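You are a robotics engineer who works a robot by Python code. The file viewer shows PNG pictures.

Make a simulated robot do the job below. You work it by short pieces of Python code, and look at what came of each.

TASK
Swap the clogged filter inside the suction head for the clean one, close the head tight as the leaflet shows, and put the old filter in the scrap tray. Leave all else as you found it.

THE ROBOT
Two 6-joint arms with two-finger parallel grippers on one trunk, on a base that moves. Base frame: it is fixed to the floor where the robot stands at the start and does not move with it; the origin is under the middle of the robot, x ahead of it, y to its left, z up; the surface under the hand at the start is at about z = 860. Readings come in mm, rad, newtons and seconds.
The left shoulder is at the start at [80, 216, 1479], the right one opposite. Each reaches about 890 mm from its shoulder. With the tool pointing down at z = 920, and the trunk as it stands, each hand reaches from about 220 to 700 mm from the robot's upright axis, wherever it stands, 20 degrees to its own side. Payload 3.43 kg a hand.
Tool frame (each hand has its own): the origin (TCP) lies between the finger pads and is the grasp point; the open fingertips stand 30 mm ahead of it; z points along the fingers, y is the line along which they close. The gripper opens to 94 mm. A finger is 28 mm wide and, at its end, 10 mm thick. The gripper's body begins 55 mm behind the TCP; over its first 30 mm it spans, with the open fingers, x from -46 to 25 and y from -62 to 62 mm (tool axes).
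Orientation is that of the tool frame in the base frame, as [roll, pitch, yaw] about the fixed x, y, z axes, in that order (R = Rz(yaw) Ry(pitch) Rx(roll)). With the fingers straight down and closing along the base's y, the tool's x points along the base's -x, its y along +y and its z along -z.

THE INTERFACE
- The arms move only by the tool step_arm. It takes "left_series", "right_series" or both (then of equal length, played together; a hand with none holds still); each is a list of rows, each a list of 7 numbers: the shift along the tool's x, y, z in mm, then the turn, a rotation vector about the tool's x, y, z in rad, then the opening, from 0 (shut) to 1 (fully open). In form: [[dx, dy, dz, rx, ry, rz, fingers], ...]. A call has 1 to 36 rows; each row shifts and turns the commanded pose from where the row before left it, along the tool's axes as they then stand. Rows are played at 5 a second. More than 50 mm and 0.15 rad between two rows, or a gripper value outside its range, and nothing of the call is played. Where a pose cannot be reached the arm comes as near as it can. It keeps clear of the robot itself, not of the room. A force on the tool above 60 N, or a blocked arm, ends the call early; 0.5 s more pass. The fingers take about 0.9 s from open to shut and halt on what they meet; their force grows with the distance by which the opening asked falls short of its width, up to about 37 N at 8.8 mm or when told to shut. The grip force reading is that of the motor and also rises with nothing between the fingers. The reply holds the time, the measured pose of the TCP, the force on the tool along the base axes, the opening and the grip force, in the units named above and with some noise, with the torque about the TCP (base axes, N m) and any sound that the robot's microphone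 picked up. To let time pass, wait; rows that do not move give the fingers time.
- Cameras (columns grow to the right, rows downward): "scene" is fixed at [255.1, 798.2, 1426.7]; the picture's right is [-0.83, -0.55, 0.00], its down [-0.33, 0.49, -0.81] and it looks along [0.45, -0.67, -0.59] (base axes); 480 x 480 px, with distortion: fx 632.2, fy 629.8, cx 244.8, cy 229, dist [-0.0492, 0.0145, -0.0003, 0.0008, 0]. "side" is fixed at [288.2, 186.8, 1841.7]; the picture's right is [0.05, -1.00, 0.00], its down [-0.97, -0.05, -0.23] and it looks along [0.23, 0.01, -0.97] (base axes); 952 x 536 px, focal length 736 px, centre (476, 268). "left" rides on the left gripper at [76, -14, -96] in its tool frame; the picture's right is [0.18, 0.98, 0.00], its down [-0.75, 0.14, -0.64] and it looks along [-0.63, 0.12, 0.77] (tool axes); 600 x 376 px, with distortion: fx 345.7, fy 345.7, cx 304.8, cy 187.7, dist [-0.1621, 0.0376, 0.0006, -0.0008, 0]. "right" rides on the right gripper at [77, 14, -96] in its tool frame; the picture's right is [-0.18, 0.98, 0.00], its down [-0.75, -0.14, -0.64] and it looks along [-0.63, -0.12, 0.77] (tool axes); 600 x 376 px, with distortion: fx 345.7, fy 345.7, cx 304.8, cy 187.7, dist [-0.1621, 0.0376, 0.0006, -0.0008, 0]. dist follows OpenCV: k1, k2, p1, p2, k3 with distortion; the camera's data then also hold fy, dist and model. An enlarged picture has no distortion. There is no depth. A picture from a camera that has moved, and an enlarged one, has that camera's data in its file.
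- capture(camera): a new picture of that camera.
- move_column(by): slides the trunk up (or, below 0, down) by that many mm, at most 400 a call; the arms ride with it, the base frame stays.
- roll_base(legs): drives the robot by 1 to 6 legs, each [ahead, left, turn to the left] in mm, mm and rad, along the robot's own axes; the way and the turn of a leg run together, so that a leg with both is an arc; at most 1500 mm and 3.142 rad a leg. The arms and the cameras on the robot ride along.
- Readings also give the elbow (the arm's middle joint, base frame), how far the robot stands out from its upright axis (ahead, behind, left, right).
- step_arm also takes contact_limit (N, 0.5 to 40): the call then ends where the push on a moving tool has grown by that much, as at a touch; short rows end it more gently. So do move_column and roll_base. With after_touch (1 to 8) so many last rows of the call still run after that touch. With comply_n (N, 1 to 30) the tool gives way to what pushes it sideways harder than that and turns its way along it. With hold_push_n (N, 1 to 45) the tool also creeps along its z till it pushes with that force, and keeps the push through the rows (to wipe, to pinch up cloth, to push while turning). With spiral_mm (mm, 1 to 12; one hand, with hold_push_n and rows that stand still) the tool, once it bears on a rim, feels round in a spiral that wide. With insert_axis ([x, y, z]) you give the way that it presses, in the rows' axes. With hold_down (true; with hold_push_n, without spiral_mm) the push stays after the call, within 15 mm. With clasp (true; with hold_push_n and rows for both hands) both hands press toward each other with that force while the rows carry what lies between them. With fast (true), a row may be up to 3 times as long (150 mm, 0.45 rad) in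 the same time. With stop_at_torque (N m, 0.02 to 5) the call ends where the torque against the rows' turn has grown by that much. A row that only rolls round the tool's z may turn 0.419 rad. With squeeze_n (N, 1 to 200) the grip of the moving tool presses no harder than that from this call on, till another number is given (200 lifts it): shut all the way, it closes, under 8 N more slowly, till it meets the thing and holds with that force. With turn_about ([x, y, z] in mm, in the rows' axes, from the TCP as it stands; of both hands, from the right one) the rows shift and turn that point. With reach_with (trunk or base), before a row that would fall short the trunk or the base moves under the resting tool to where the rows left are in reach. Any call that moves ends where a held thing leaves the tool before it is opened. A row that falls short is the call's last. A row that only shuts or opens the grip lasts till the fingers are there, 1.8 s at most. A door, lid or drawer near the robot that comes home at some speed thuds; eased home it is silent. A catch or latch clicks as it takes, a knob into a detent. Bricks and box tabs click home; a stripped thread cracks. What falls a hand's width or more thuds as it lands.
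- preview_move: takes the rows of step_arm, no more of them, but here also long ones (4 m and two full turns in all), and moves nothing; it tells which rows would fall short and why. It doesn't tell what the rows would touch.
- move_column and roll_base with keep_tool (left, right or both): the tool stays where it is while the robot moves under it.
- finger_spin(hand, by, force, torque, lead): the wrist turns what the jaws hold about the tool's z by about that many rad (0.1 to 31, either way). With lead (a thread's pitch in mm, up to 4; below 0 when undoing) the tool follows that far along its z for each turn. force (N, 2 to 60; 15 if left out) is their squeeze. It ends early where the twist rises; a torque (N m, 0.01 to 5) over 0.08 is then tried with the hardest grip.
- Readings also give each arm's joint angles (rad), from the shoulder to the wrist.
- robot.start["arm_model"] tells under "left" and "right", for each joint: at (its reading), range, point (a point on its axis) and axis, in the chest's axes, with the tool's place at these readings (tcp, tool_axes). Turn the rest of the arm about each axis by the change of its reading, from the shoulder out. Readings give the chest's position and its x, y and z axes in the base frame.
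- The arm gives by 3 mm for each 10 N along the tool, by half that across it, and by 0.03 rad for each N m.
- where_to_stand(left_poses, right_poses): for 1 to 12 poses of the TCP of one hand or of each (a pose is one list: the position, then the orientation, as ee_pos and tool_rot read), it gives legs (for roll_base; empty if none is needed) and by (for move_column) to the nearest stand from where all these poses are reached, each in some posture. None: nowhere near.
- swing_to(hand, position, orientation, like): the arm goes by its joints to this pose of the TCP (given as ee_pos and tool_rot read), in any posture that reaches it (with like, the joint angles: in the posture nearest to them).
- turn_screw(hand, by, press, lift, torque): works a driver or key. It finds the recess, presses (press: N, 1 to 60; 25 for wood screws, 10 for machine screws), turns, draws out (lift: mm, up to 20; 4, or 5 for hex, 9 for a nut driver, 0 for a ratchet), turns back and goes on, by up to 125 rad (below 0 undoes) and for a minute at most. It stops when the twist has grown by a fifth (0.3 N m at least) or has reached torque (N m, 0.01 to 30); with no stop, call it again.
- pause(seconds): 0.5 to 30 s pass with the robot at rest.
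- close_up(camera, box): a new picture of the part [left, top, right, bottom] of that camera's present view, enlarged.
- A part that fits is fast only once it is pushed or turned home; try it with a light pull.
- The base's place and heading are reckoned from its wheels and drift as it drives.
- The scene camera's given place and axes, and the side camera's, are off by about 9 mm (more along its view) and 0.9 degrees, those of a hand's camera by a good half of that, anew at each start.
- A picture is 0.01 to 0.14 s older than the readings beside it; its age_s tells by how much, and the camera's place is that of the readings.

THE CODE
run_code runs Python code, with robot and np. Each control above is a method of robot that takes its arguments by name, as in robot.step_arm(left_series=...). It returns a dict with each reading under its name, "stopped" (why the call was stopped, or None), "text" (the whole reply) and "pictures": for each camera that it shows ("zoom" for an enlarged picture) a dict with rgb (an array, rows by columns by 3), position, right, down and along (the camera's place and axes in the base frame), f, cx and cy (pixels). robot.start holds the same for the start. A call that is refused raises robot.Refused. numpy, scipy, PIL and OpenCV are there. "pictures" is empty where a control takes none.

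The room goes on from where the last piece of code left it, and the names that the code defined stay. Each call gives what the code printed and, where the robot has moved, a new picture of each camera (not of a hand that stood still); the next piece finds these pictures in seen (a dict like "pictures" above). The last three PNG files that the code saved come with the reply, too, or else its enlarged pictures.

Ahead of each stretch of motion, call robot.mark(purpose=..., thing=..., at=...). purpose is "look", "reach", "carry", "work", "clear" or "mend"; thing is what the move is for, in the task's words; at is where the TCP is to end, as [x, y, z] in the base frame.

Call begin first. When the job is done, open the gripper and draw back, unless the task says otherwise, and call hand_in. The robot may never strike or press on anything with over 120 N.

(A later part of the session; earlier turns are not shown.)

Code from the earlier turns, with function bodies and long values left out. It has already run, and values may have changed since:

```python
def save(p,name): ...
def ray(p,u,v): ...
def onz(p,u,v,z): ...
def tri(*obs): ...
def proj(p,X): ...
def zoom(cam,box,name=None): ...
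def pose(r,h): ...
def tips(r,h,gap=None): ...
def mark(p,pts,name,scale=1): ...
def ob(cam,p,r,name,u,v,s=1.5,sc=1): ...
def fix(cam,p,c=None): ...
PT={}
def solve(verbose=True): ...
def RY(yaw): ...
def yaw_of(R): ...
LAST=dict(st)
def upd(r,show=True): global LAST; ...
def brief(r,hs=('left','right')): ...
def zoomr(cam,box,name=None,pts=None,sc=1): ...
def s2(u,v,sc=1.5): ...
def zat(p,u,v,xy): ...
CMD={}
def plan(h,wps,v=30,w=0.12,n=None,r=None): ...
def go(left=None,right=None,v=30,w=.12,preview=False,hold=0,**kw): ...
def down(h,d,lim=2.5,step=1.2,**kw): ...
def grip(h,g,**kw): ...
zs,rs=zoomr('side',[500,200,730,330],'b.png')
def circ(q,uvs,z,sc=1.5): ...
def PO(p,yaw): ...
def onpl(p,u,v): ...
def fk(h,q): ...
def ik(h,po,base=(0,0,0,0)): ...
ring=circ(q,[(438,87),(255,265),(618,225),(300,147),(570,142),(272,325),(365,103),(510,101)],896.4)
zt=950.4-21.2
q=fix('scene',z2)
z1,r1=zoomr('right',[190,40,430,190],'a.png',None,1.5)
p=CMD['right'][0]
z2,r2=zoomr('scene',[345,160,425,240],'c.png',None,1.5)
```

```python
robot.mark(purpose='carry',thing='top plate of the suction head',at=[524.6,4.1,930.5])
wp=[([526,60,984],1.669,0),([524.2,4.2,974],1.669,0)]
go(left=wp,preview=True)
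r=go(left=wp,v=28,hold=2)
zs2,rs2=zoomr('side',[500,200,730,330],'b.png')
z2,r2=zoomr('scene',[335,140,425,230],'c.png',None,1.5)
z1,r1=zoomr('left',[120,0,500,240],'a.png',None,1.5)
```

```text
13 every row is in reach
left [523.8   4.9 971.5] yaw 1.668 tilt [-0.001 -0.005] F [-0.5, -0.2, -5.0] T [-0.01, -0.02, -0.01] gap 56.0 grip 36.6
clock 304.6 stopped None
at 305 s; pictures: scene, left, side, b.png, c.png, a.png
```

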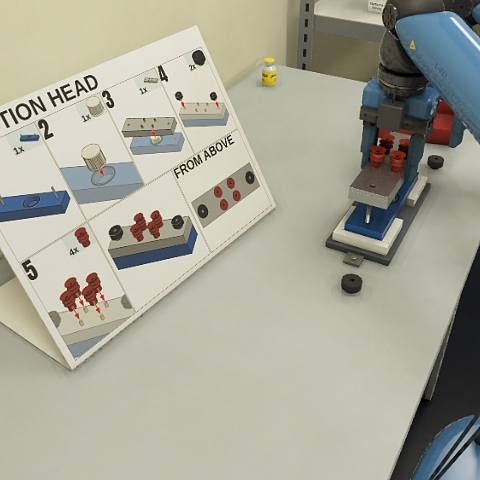

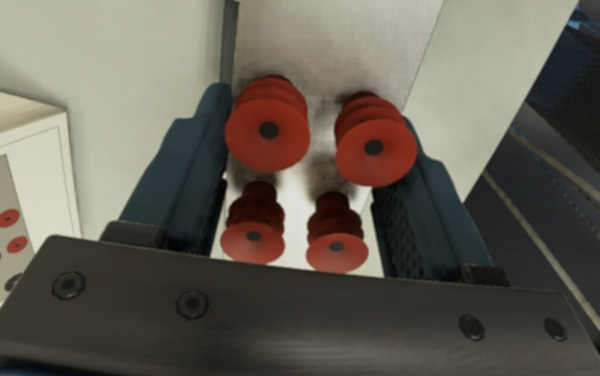

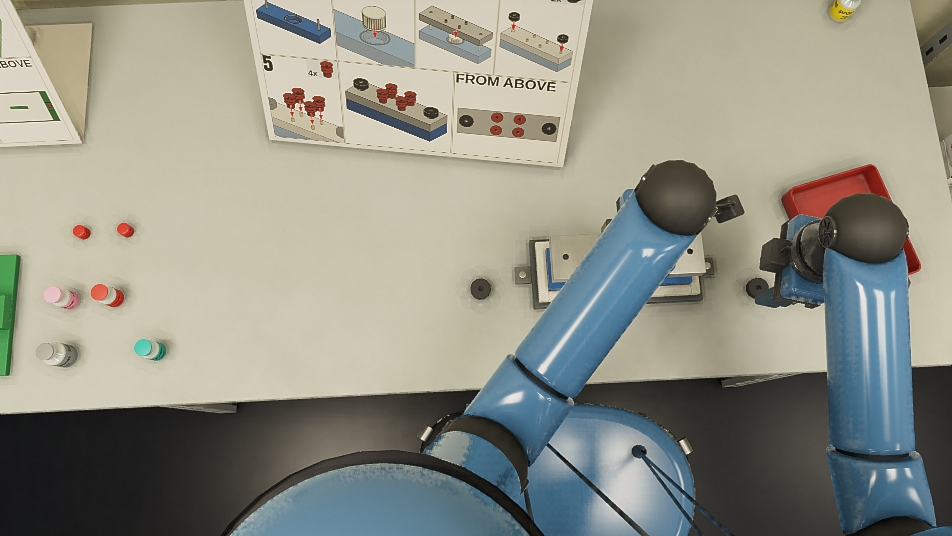

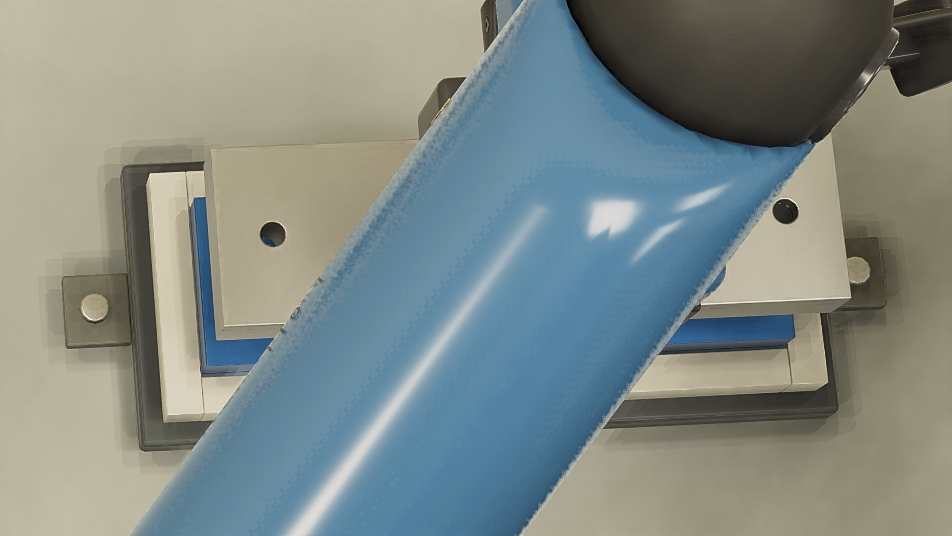

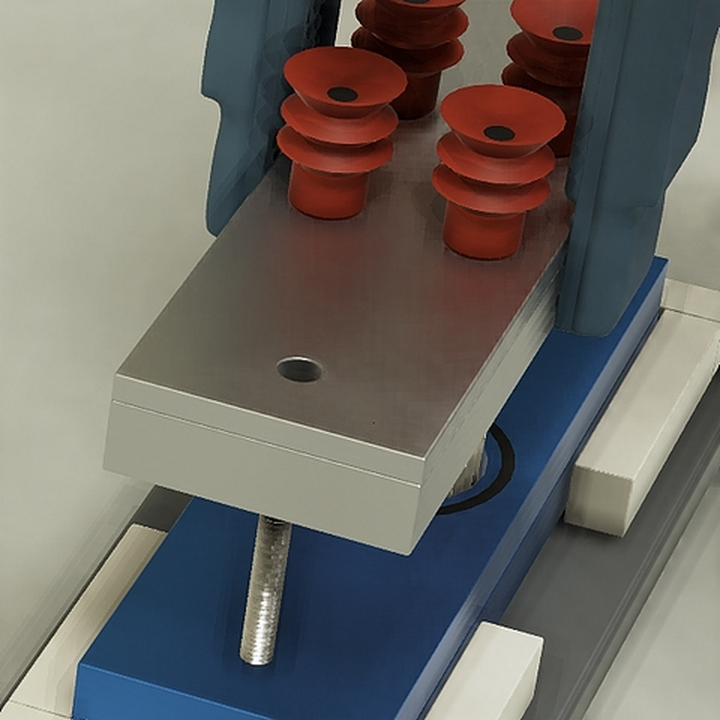

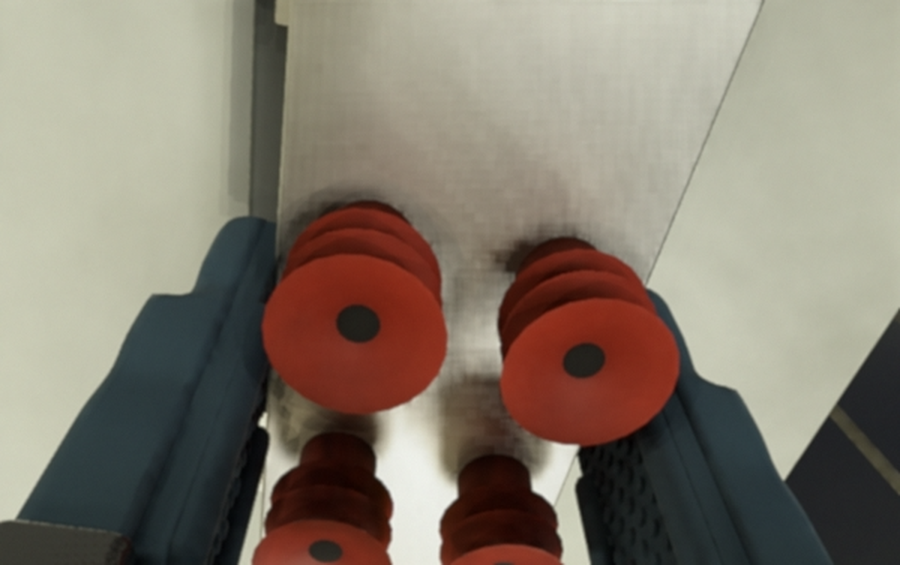

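```python
qs=fix('side',zs2); qc=fix('scene',z2)
hL=tri((qs,272.5,234.5),(qc,*s2(299.5,369))); print('hole L',hL)
print('LN',tri((qs,223,326),(qc,*s2(424,457))),'LF',tri((qs,211,149),(qc,*s2(116,374))))
zt=hL[0][2]
print('holes',onz(qs,272.5,234.5,zt).round(2),onz(qs,785.5,211.5,zt).round(2))
q0=fix('side',zs)
print('studs',onz(q0,266,251.5,933).round(2),onz(q0,765.5,229,933).round(2))
```

```text
hole L (array([518.9,  80.9, 959.2]), [0.1, 0.1])
LN (array([489.7,  95.1, 959.3]), [0.0, 0.0]) LF (array([544.7, 100.2, 959.4]), [0.0, 0.0])
holes [518.84  80.88 959.2 ] [533.81 -74.29 959.2 ]
studs [520.07  79.73 933.  ] [535.07 -75.59 933.  ]
at 305 s; pictures: none, as the robot has not moved
```

```python
r=go(left=[([524.9,3.6,971.0],1.669,0)],v=4,contact_limit=4)
P,_=pose(LAST,'left')
if not r['stopped'] and np.abs(P[:2]-[525.05,3.65]).max()<1.2:
    r=down('left',16,lim=4,step=2.3)
z2,r2=zoomr('scene',[335,140,425,230],'c.png',None,1.5)
```

```text
left [524.7   3.8 969.6] yaw 1.666 tilt [-0.001 -0.005] F [0.5, -0.5, -4.4] T [0.02, 0.02, 0.0] gap 56.0 grip 36.6
clock 305.5 stopped None
left [524.8   3.7 953.5] yaw 1.668 tilt [-0.002 -0.005] F [0.4, -0.2, -5.5] T [-0.04, -0.03, 0.06] gap 56.0 grip 37.3
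clock 307.4 stopped None
at 307 s; pictures: scene, left, side, c.png
```

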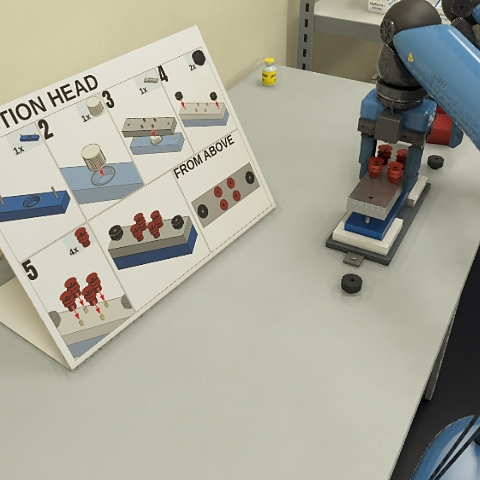

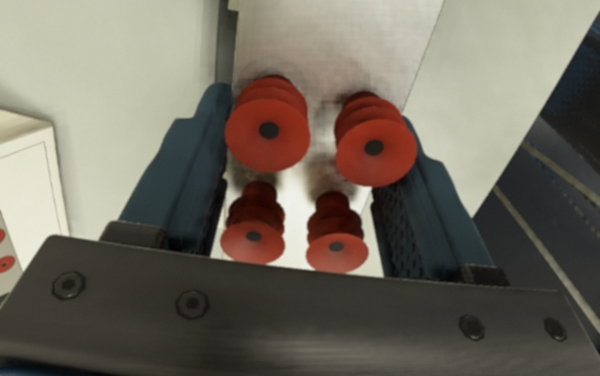

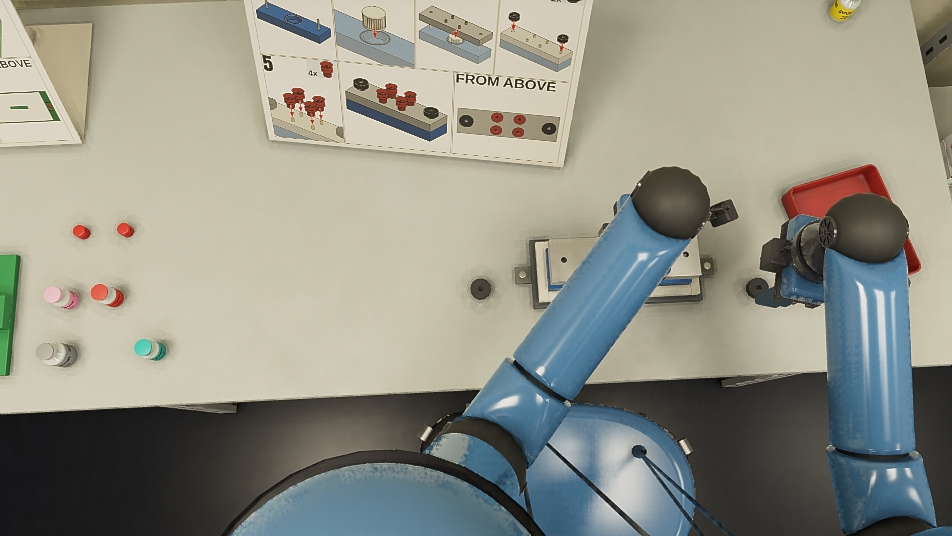

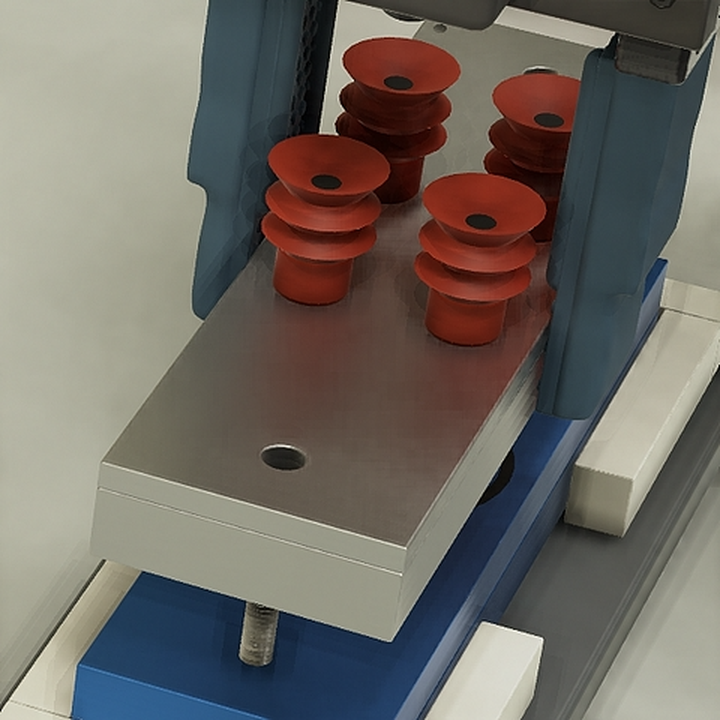

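```python
r=down('left',29,lim=7,step=2.4)
z2,r2=zoomr('scene',[345,145,435,235],'c.png',None,1.5)
```

```text
left [525.8   4.  929. ] yaw 1.666 tilt [-0.004 -0.003] F [0.0, 0.3, -4.5] T [0.0, -0.02, 0.01] gap 56.0 grip 36.5
clock 310.7 stopped stopped in row 13 (left hand): the force on the tool changed by as much as was asked; the commanded pose now lies on the row's line, as far along as the tool got
at 311 s; pictures: scene, left, side, c.png
```

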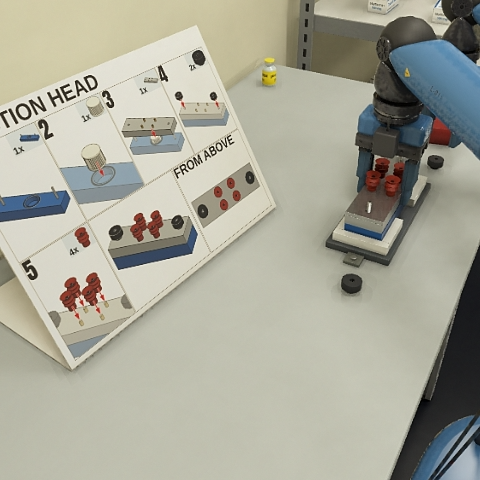

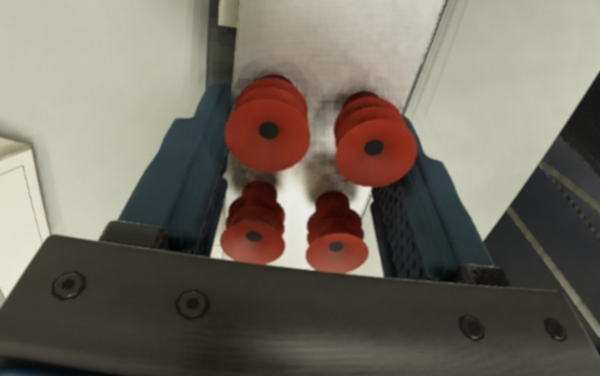

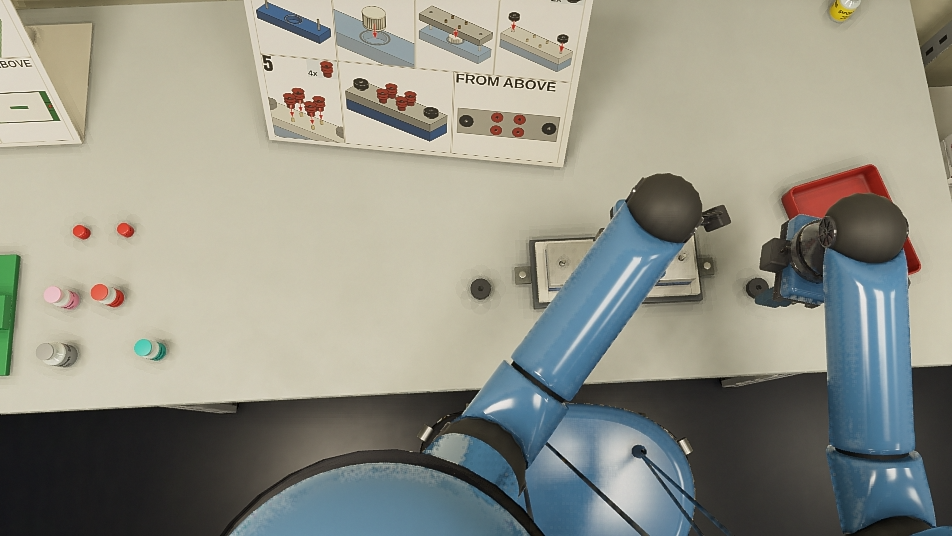

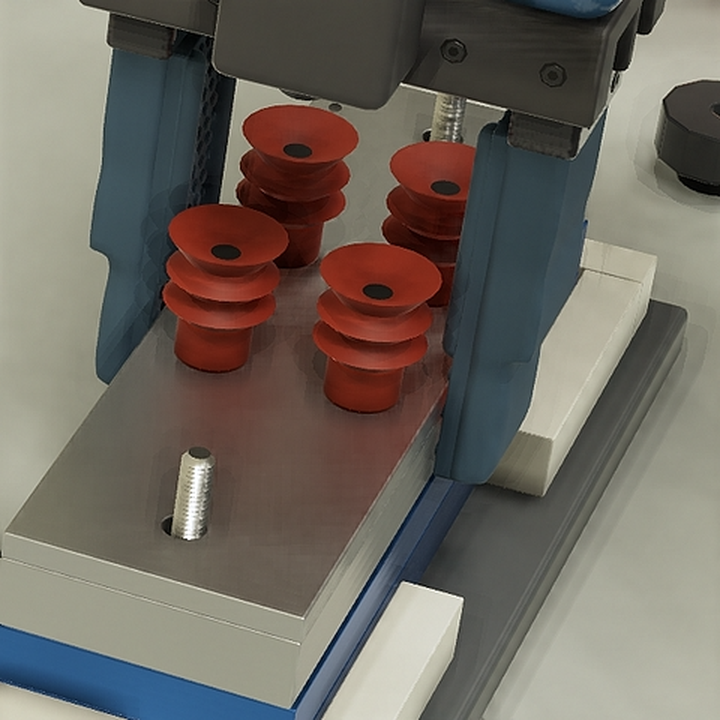

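```python
robot.mark(purpose='clear',thing='top plate of the suction head',at=[525.,4.,985.])
grip('left',72)
p=CMD['left'][0]
robot.mark(purpose='reach',thing='left thumb nut',at=[488.,186.,893.])
r=go(left=[([p[0],p[1],975],1.669,72),([518,45,988],1.69,68),([497,150,972],1.75,48),([488.2,185.8,928],1.772,44)],v=28,hold=1)
z1,r1=zoomr('left',[190,30,430,180],'a.png',None,1.5)
z2,r2=zoomr('scene',[320,140,440,260],'c.png',None,1.5)
zs2,rs2=zoomr('side',[500,200,730,330],'b.png')
```

```text
left [525.6   5.1 930. ] yaw 1.666 tilt [-0.004 -0.003] F [0.5, -0.3, 0.2] T [0.0, -0.01, 0.0] gap 71.7 grip 0.1
clock 311.4 stopped None
left [486.6 185.7 929.9] yaw 1.770 tilt [ 0.002 -0.004] F [-0.4, 0.1, 0.1] T [-0.01, -0.02, -0.01] gap 44.8 grip 0.1
clock 314.3 stopped None
at 314 s; pictures: scene, left, side, a.png, c.png, b.png
```

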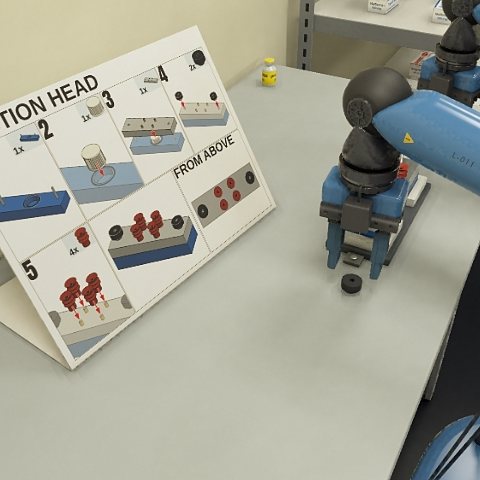

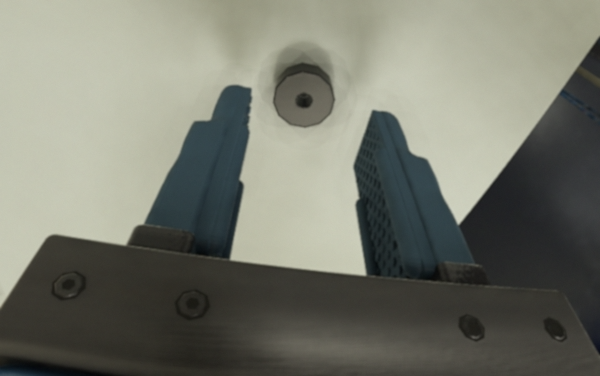

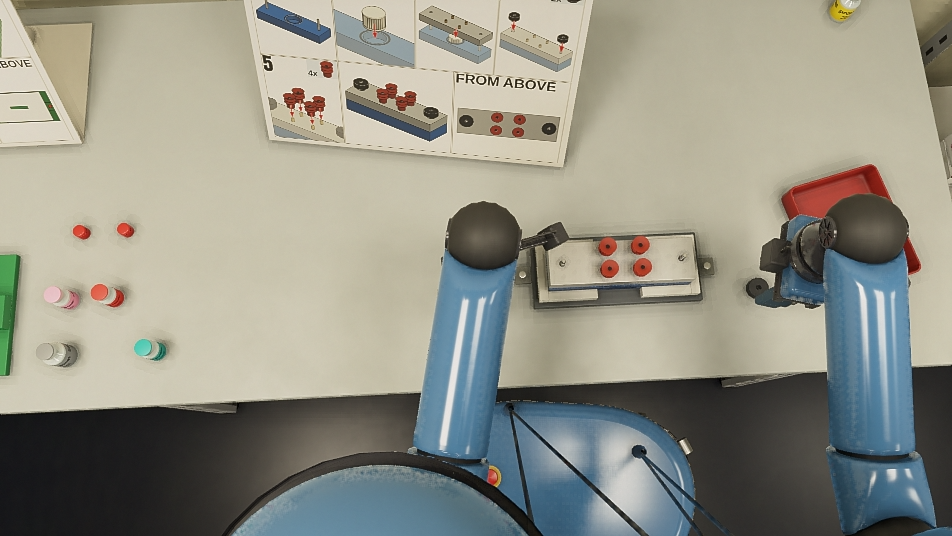

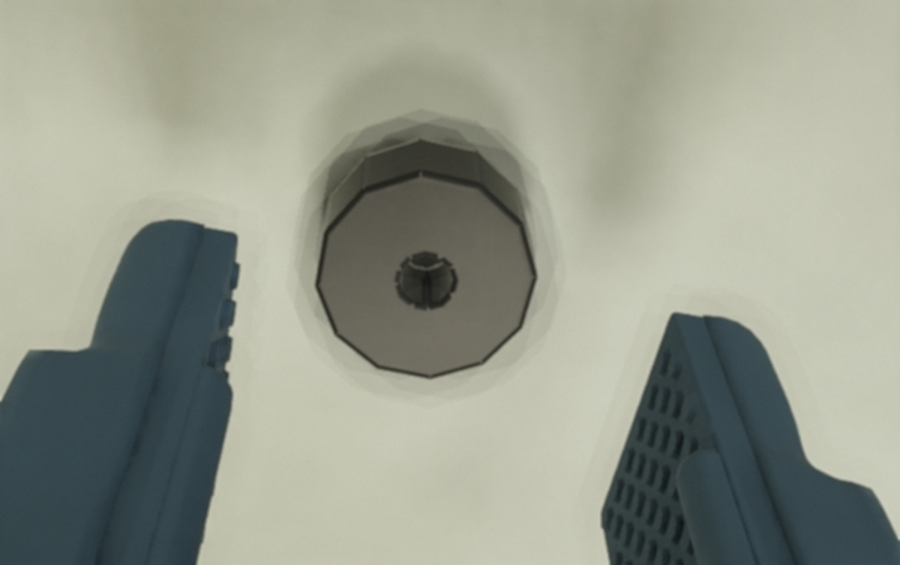

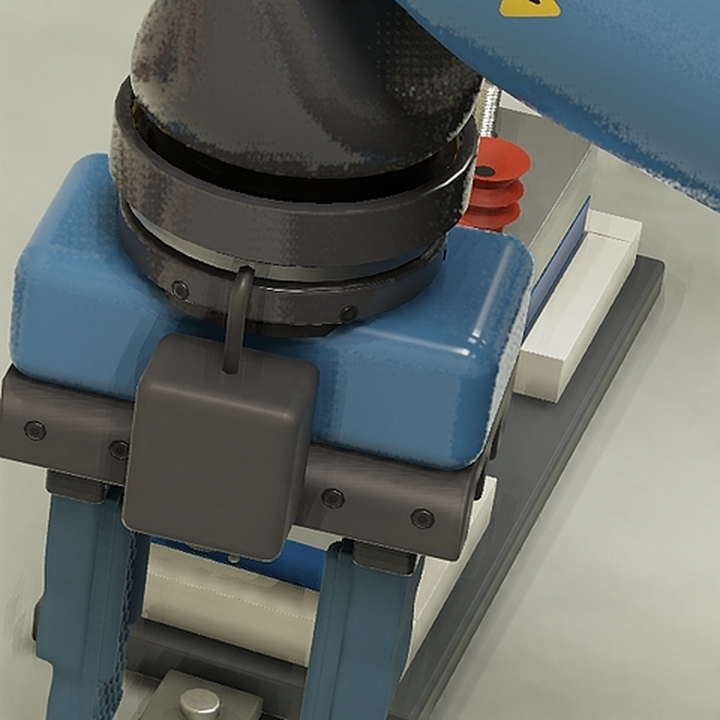

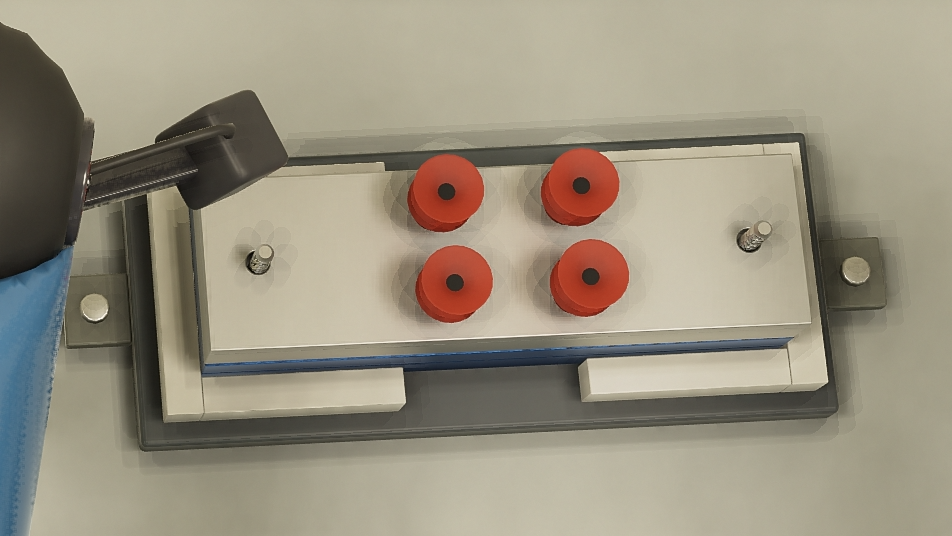

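```python
q=fix('left',z1)
uv=[(421,171),(479,183),(522,221),(537,277),(522,329),(483,365),(430,378),(377,368),(335,335),(316,285),(326,228),(364,187)]
c,rad=circ(q,uv,876.5); print(c,rad)
r=go(left=[([c[0]+0.5,c[1],893.8],1.772,40)],v=14,contact_limit=8,hold=1)
if not r['stopped']:
    r=grip('left',0,squeeze_n=15)
    zN,rN=zoomr('left',[190,60,390,185],'b.png',None,1.5)
    studL=np.array([520.0-2.3,79.8+2.1])
    robot.mark(purpose='carry',thing='left thumb nut',at=[float(studL[0]),float(studL[1]),954.])
    p=CMD['left'][0]
    r=go(left=[([p[0],p[1]-2,930],1.80,0),([502,140,976],2.0,0),([*studL,976],2.25,0)],v=25,hold=2)
z1,r1=zoomr('left',[190,60,390,185],'a.png',None,1.5)
z2,r2=zoomr('scene',[330,150,410,230],'c.png',None,1.5)
```

```text
[489.24 187.04] 13.92
left [490.  187.2 895.3] yaw 1.770 tilt [ 0.001 -0.002] F [0.5, 0.6, 0.0] T [0.0, 0.02, 0.01] gap 40.8 grip 0.0
clock 316.5 stopped None
left [490.3 187.2 895.6] yaw 1.769 tilt [-0.     0.001] F [0.2, 0.4, 3.2] T [-0.01, 0.05, -0.04] gap 27.5 grip 14.3
clock 318.6 stopped None
left [516.7  82.1 974.7] yaw 2.249 tilt [0.001 0.002] F [0.2, -0.3, -0.1] T [0.02, 0.04, -0.02] gap 27.5 grip 13.3
clock 321.1 stopped None
at 321 s; pictures: scene, left, side, b.png, a.png, c.png
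```

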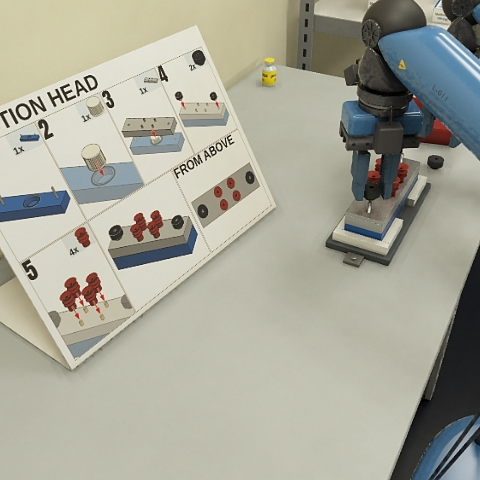

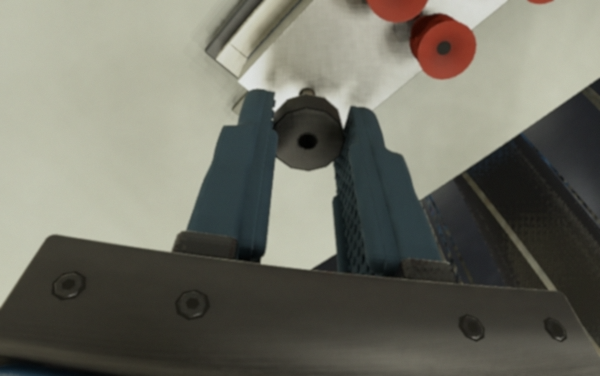

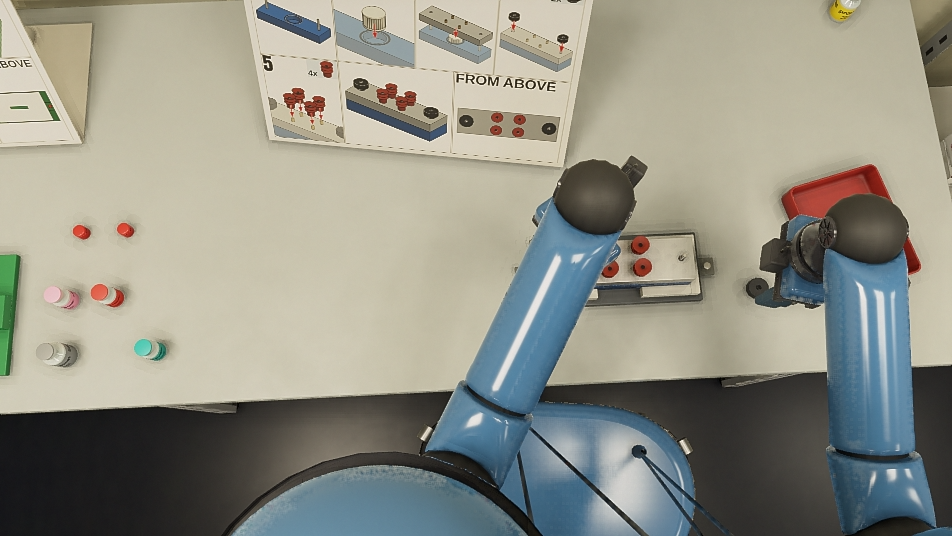

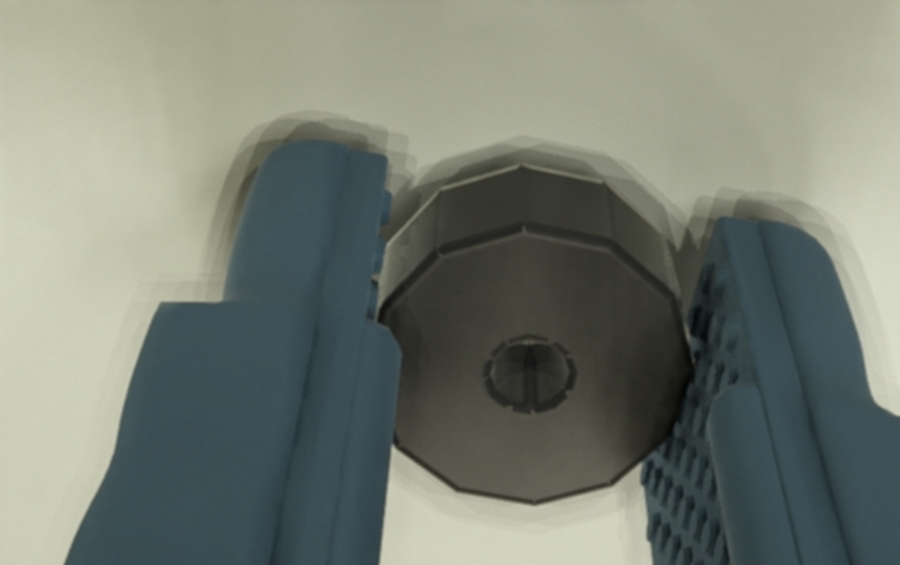

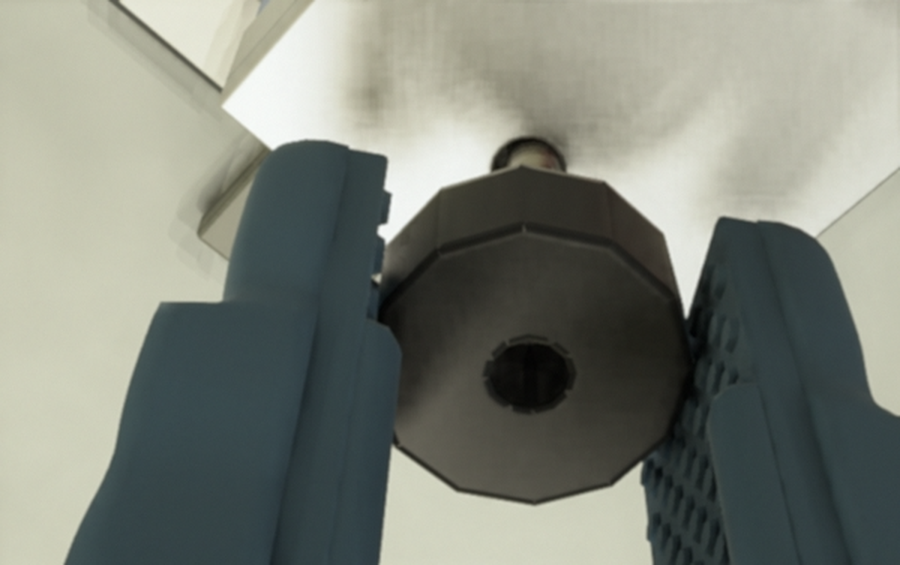

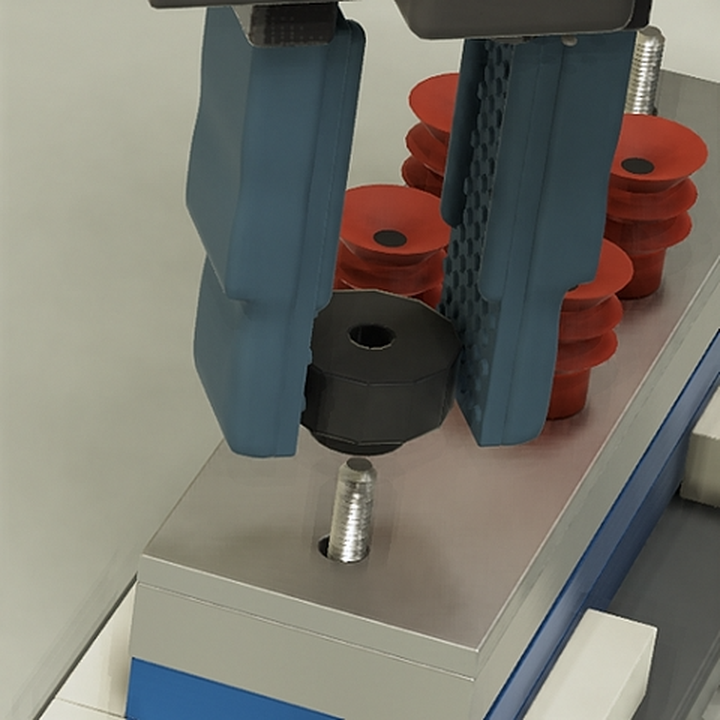

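```python
q=fix('left',z1)
zt=955.6
print('nut',circ(q,[(524,226),(611,238),(674,290),(613,486),(535,504),(457,490),(397,445),(440,251)],zt-.3), onz(q,*s2(530,374),zt).round(2))
print('plate hole',circ(q,[(491,168),(503,146),(530,137),(554,146),(566,168)],915.7), onz(q,*s2(529,172),915.7).round(2))
print('plate corner',onz(q,*s2(222,106),915.7).round(2), PT['pLF'])
qs=fix('side',zs2); print('world hole',onz(qs,259,263,916.5).round(2),'stud',onz(qs,265.5,252,933).round(2))
qc=fix('scene',z2)
print('scene stud',onz(qc,*s2(358,464),933).round(2),[onz(qc,*s2(371,336),z).round(2) for z in(955.6,956.6,957.6)])
```

```text
nut (array([517.76,  81.21]), 14.01) [518.14  81.3  955.6 ]
plate hole (array([517.6 ,  81.32]), 4.0) [517.63  81.2  915.7 ]
plate corner [543.51 100.56 915.7 ] [545.4046414   99.17239867 916.46286739]
world hole [520.39  79.97 916.5 ] stud [519.91  79.88 933.  ]
scene stud [519.84  80.81 933.  ] [array([521.08,  79.43, 955.6 ]), array([520.52,  80.94, 956.6 ]), array([519.96,  82.46, 957.6 ])]
at 321 s; pictures: none, as the robot has not moved
```

```python
r=go(left=[([516.1,81.9,973.5],2.25,0)],v=4,contact_limit=4)
if not r['stopped']: r=down('left',22,lim=4,step=1.7)
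z1,r1=zoomr('left',[190,60,390,185],'a.png',None,1.5)
z2,r2=zoomr('scene',[330,150,410,230],'c.png',None,1.5)
```

```text
left [517.1  81.5 973.3] yaw 2.249 tilt [0.001 0.002] F [0.4, -0.2, 0.0] T [-0.03, 0.0, -0.03] gap 27.5 grip 14.1
clock 321.9 stopped None
left [516.4  81.6 955.7] yaw 2.249 tilt [-0.001  0.004] F [-1.4, -0.4, 0.5] T [-0.05, 0.05, -0.01] gap 27.5 grip 14.0
clock 324.6 stopped stopped in row 11 (left hand): the force on the tool changed by as much as was asked; the commanded pose now lies on the row's line, as far along as the tool got
at 325 s; pictures: scene, left, side, a.png, c.png
```

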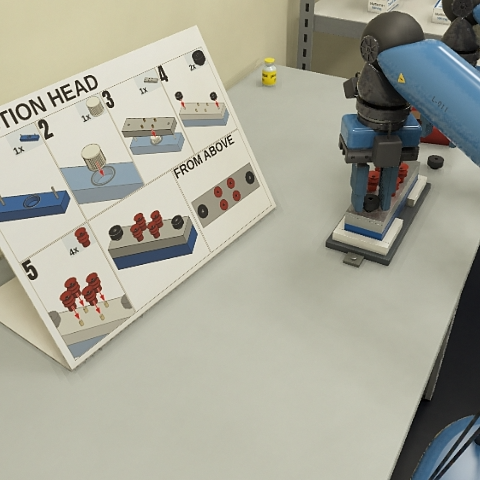

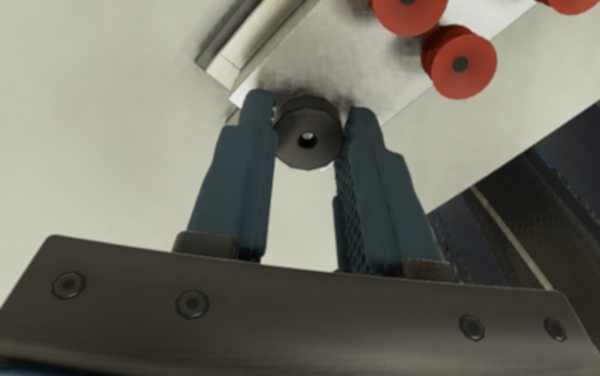

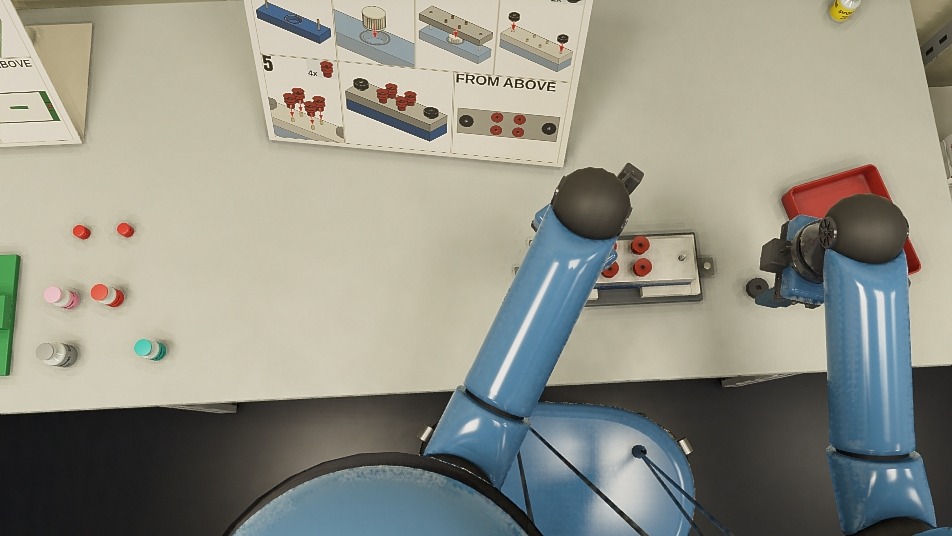

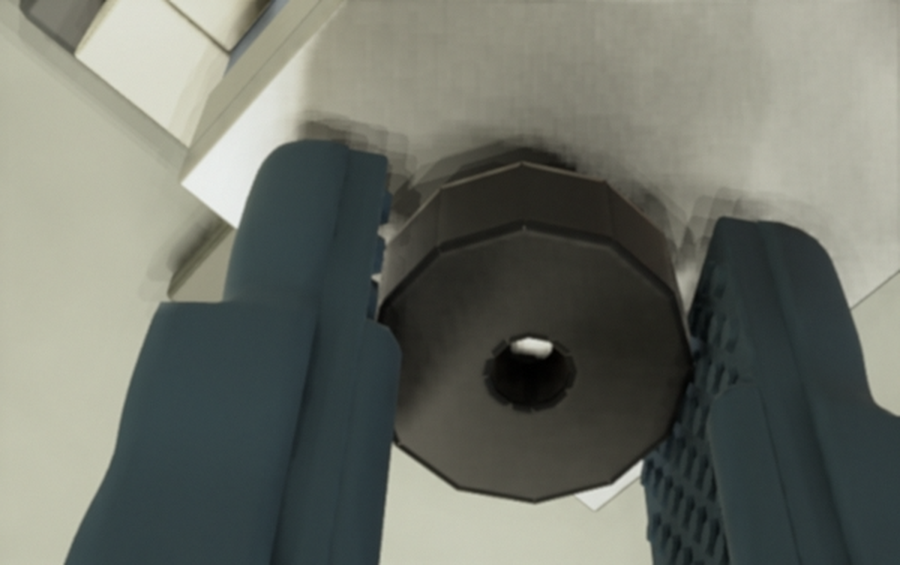

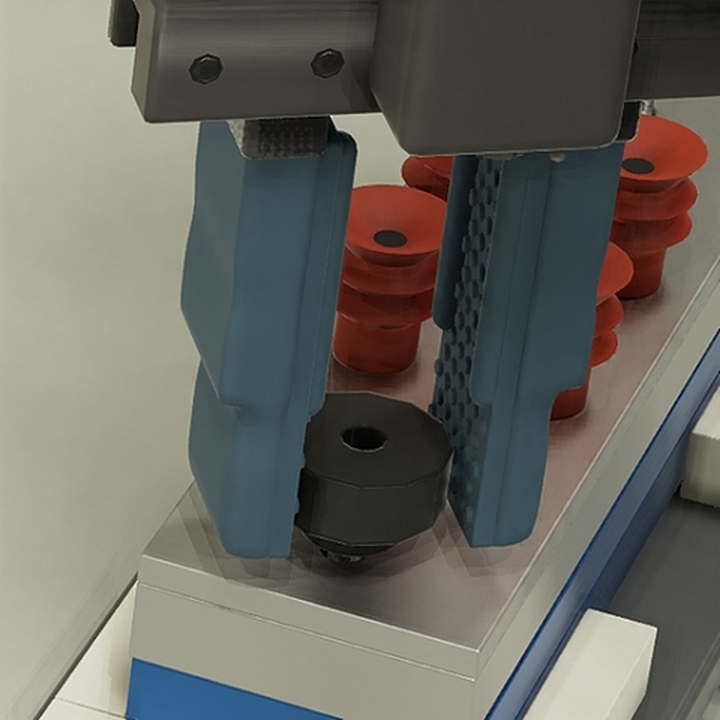

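```python
robot.mark(purpose='work',thing='left thumb nut: screw it down tight',at=[516.5,81.7,951.5])
r=robot.finger_spin(hand='left',by=31,force=15,torque=0.4,lead=1.0); upd(r); brief(r,['left'])
z1,r1=zoomr('left',[190,60,390,185],'a.png',None,1.5)
z2,r2=zoomr('scene',[330,150,410,230],'c.png',None,1.5)
```

```text
clock: 385.6
left_ee_pos: [517.9, 81.8, 953.7]
left_tool_rot: [3.125, 0.0, 0.148]
left_ft_force: [0.0, 0.6, -0.2]
left_mean force: [-0.12, 0.07, -0.98]
left_wrist_torque: [-0.01, -0.02, -0.02]
left_finger_gap: 42.4
left_gripper_force: 0.2
left_joint angles: [-0.407, -0.063, 0.0, 1.888, 0.016, -1.819, -2.581]
left_elbow: [225.5, 212.7, 1114.0]
right_ee_pos: [509.1, -186.8, 946.2]
right_tool_rot: [3.136, 0.004, -1.733]
right_ft_force: [-0.3, -0.4, 0.5]
right_mean force: [-0.05, -0.03, 0.06]
right_wrist_torque: [-0.06, 0.03, 0.02]
right_finger_gap: 44.7
right_gripper_force: 0.0
right_joint angles: [-0.093, -0.159, 0.0, 1.96, 0.005, -1.805, -1.316]
right_elbow: [192.5, -215.0, 1113.2]
trunk travel left (down, up): [-810.0, 30.0]
robot x, y, heading: [132.4, 0.6, -0.0]
stands out: [486.0, 363.0, 308.0, 305.0]
chest position: [133.9, 0.3, 1478.0]
chest axes: [[1.0, -0.0016, -0.0001], [0.0016, 1.0, 0.0], [0.0001, 0.0, 1.0]]
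fingers rolled: 20.944
strokes: 7
left [517.9  81.8 953.7] yaw -2.994 tilt [-0.016 -0.002] F [0.0, 0.6, -0.2] T [-0.01, -0.02, -0.02] gap 42.4 grip 0.2
clock 385.6 stopped None
at 386 s; pictures: scene, left, side, a.png, c.png
```

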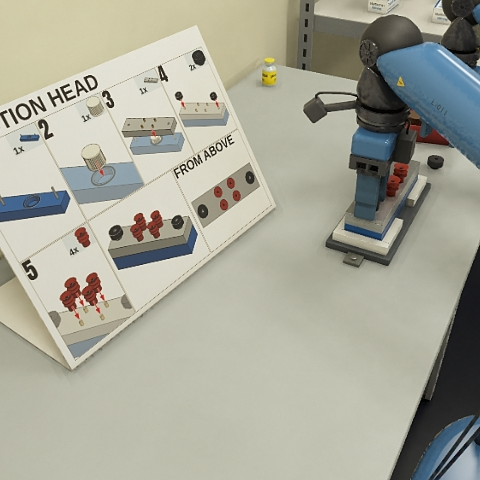

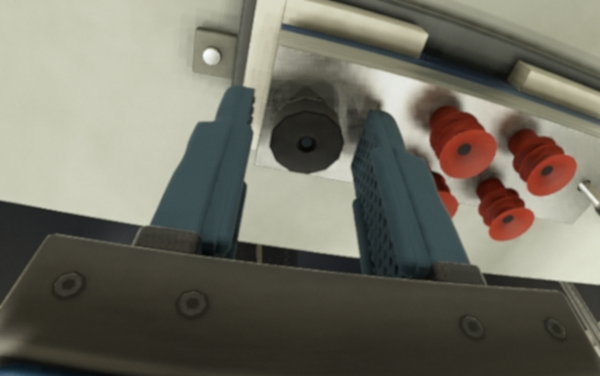

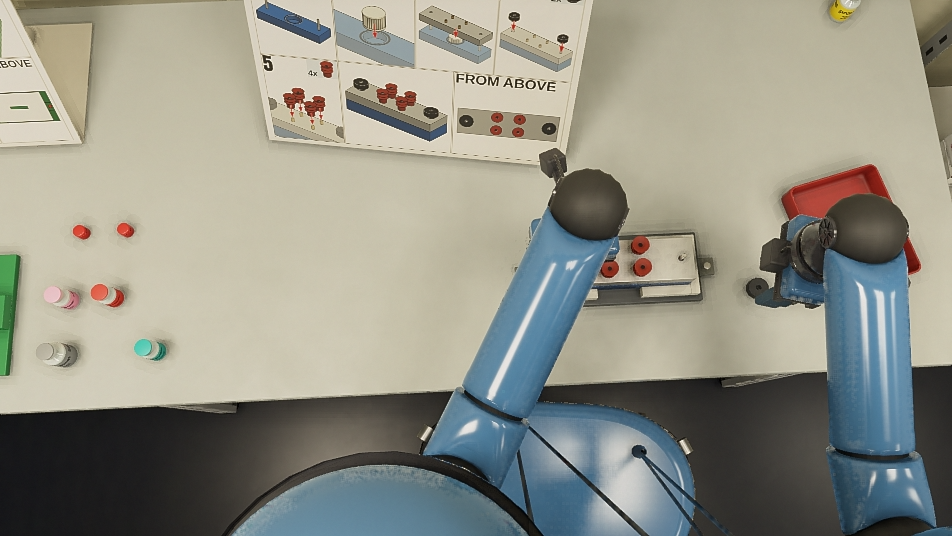

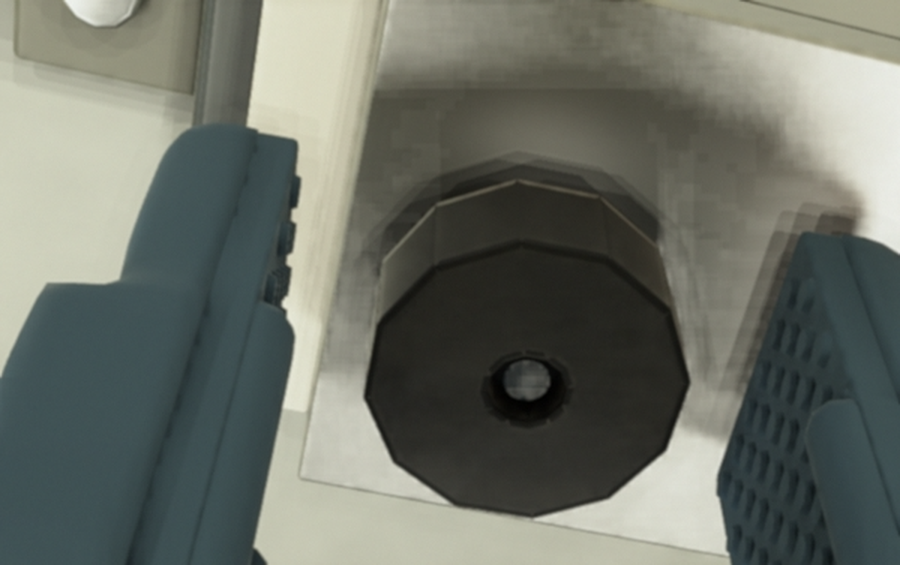

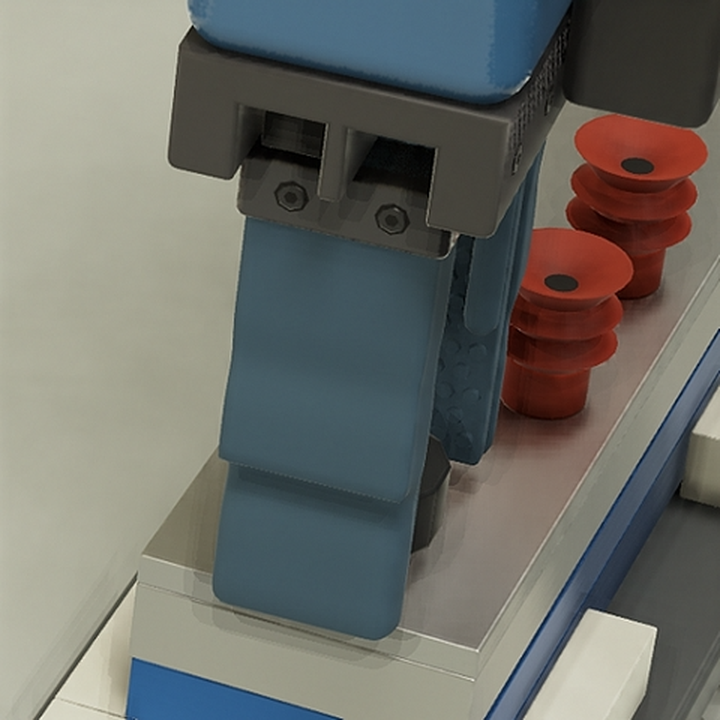

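```python
r=robot.finger_spin(hand='left',by=12,force=15,torque=0.4,lead=1.0); upd(r); brief(r,['left'])
z1,r1=zoomr('left',[190,60,390,185],'a.png',None,1.5)
z2,r2=zoomr('scene',[330,150,410,230],'c.png',None,1.5)
```

```text
clock: 429.4
left_ee_pos: [518.0, 80.7, 952.8]
left_tool_rot: [-3.139, 0.018, 1.481]
left_ft_force: [-0.5, -0.5, -0.1]
left_mean force: [-0.11, 0.34, 0.13]
left_wrist_torque: [-0.02, -0.01, 0.0]
left_finger_gap: 43.1
left_gripper_force: 0.0
left_joint angles: [-0.405, -0.059, 0.0, 1.88, 0.019, -1.82, -1.25]
left_elbow: [225.7, 208.6, 1116.3]
right_ee_pos: [509.1, -186.8, 946.2]
right_tool_rot: [3.136, 0.004, -1.733]
right_ft_force: [0.3, -0.7, -0.3]
right_mean force: [0.03, -0.09, -0.04]
right_wrist_torque: [0.02, 0.03, -0.02]
right_finger_gap: 44.7
right_gripper_force: 0.1
right_joint angles: [-0.093, -0.159, 0.0, 1.962, 0.005, -1.805, -1.316]
right_elbow: [192.5, -215.0, 1113.2]
trunk travel left (down, up): [-810.0, 30.0]
robot x, y, heading: [132.4, 0.6, -0.0]
stands out: [436.0, 363.0, 307.0, 305.0]
chest position: [133.9, 0.2, 1478.0]
chest axes: [[1.0, -0.0016, -0.0002], [0.0016, 1.0, 0.0], [0.0002, 0.0, 1.0]]
fingers rolled: 4.538
strokes: 5
stopped: it turns too hard, or the strokes slip, at about 0.30 N m
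left [518.   80.7 952.8] yaw -1.661 tilt [-0.018  0.004] F [-0.5, -0.5, -0.1] T [-0.02, -0.01, 0.0] gap 43.1 grip 0.0
clock 429.4 stopped it turns too hard, or the strokes slip, at about 0.30 N m
at 429 s; pictures: scene, left, side, a.png, c.png
```

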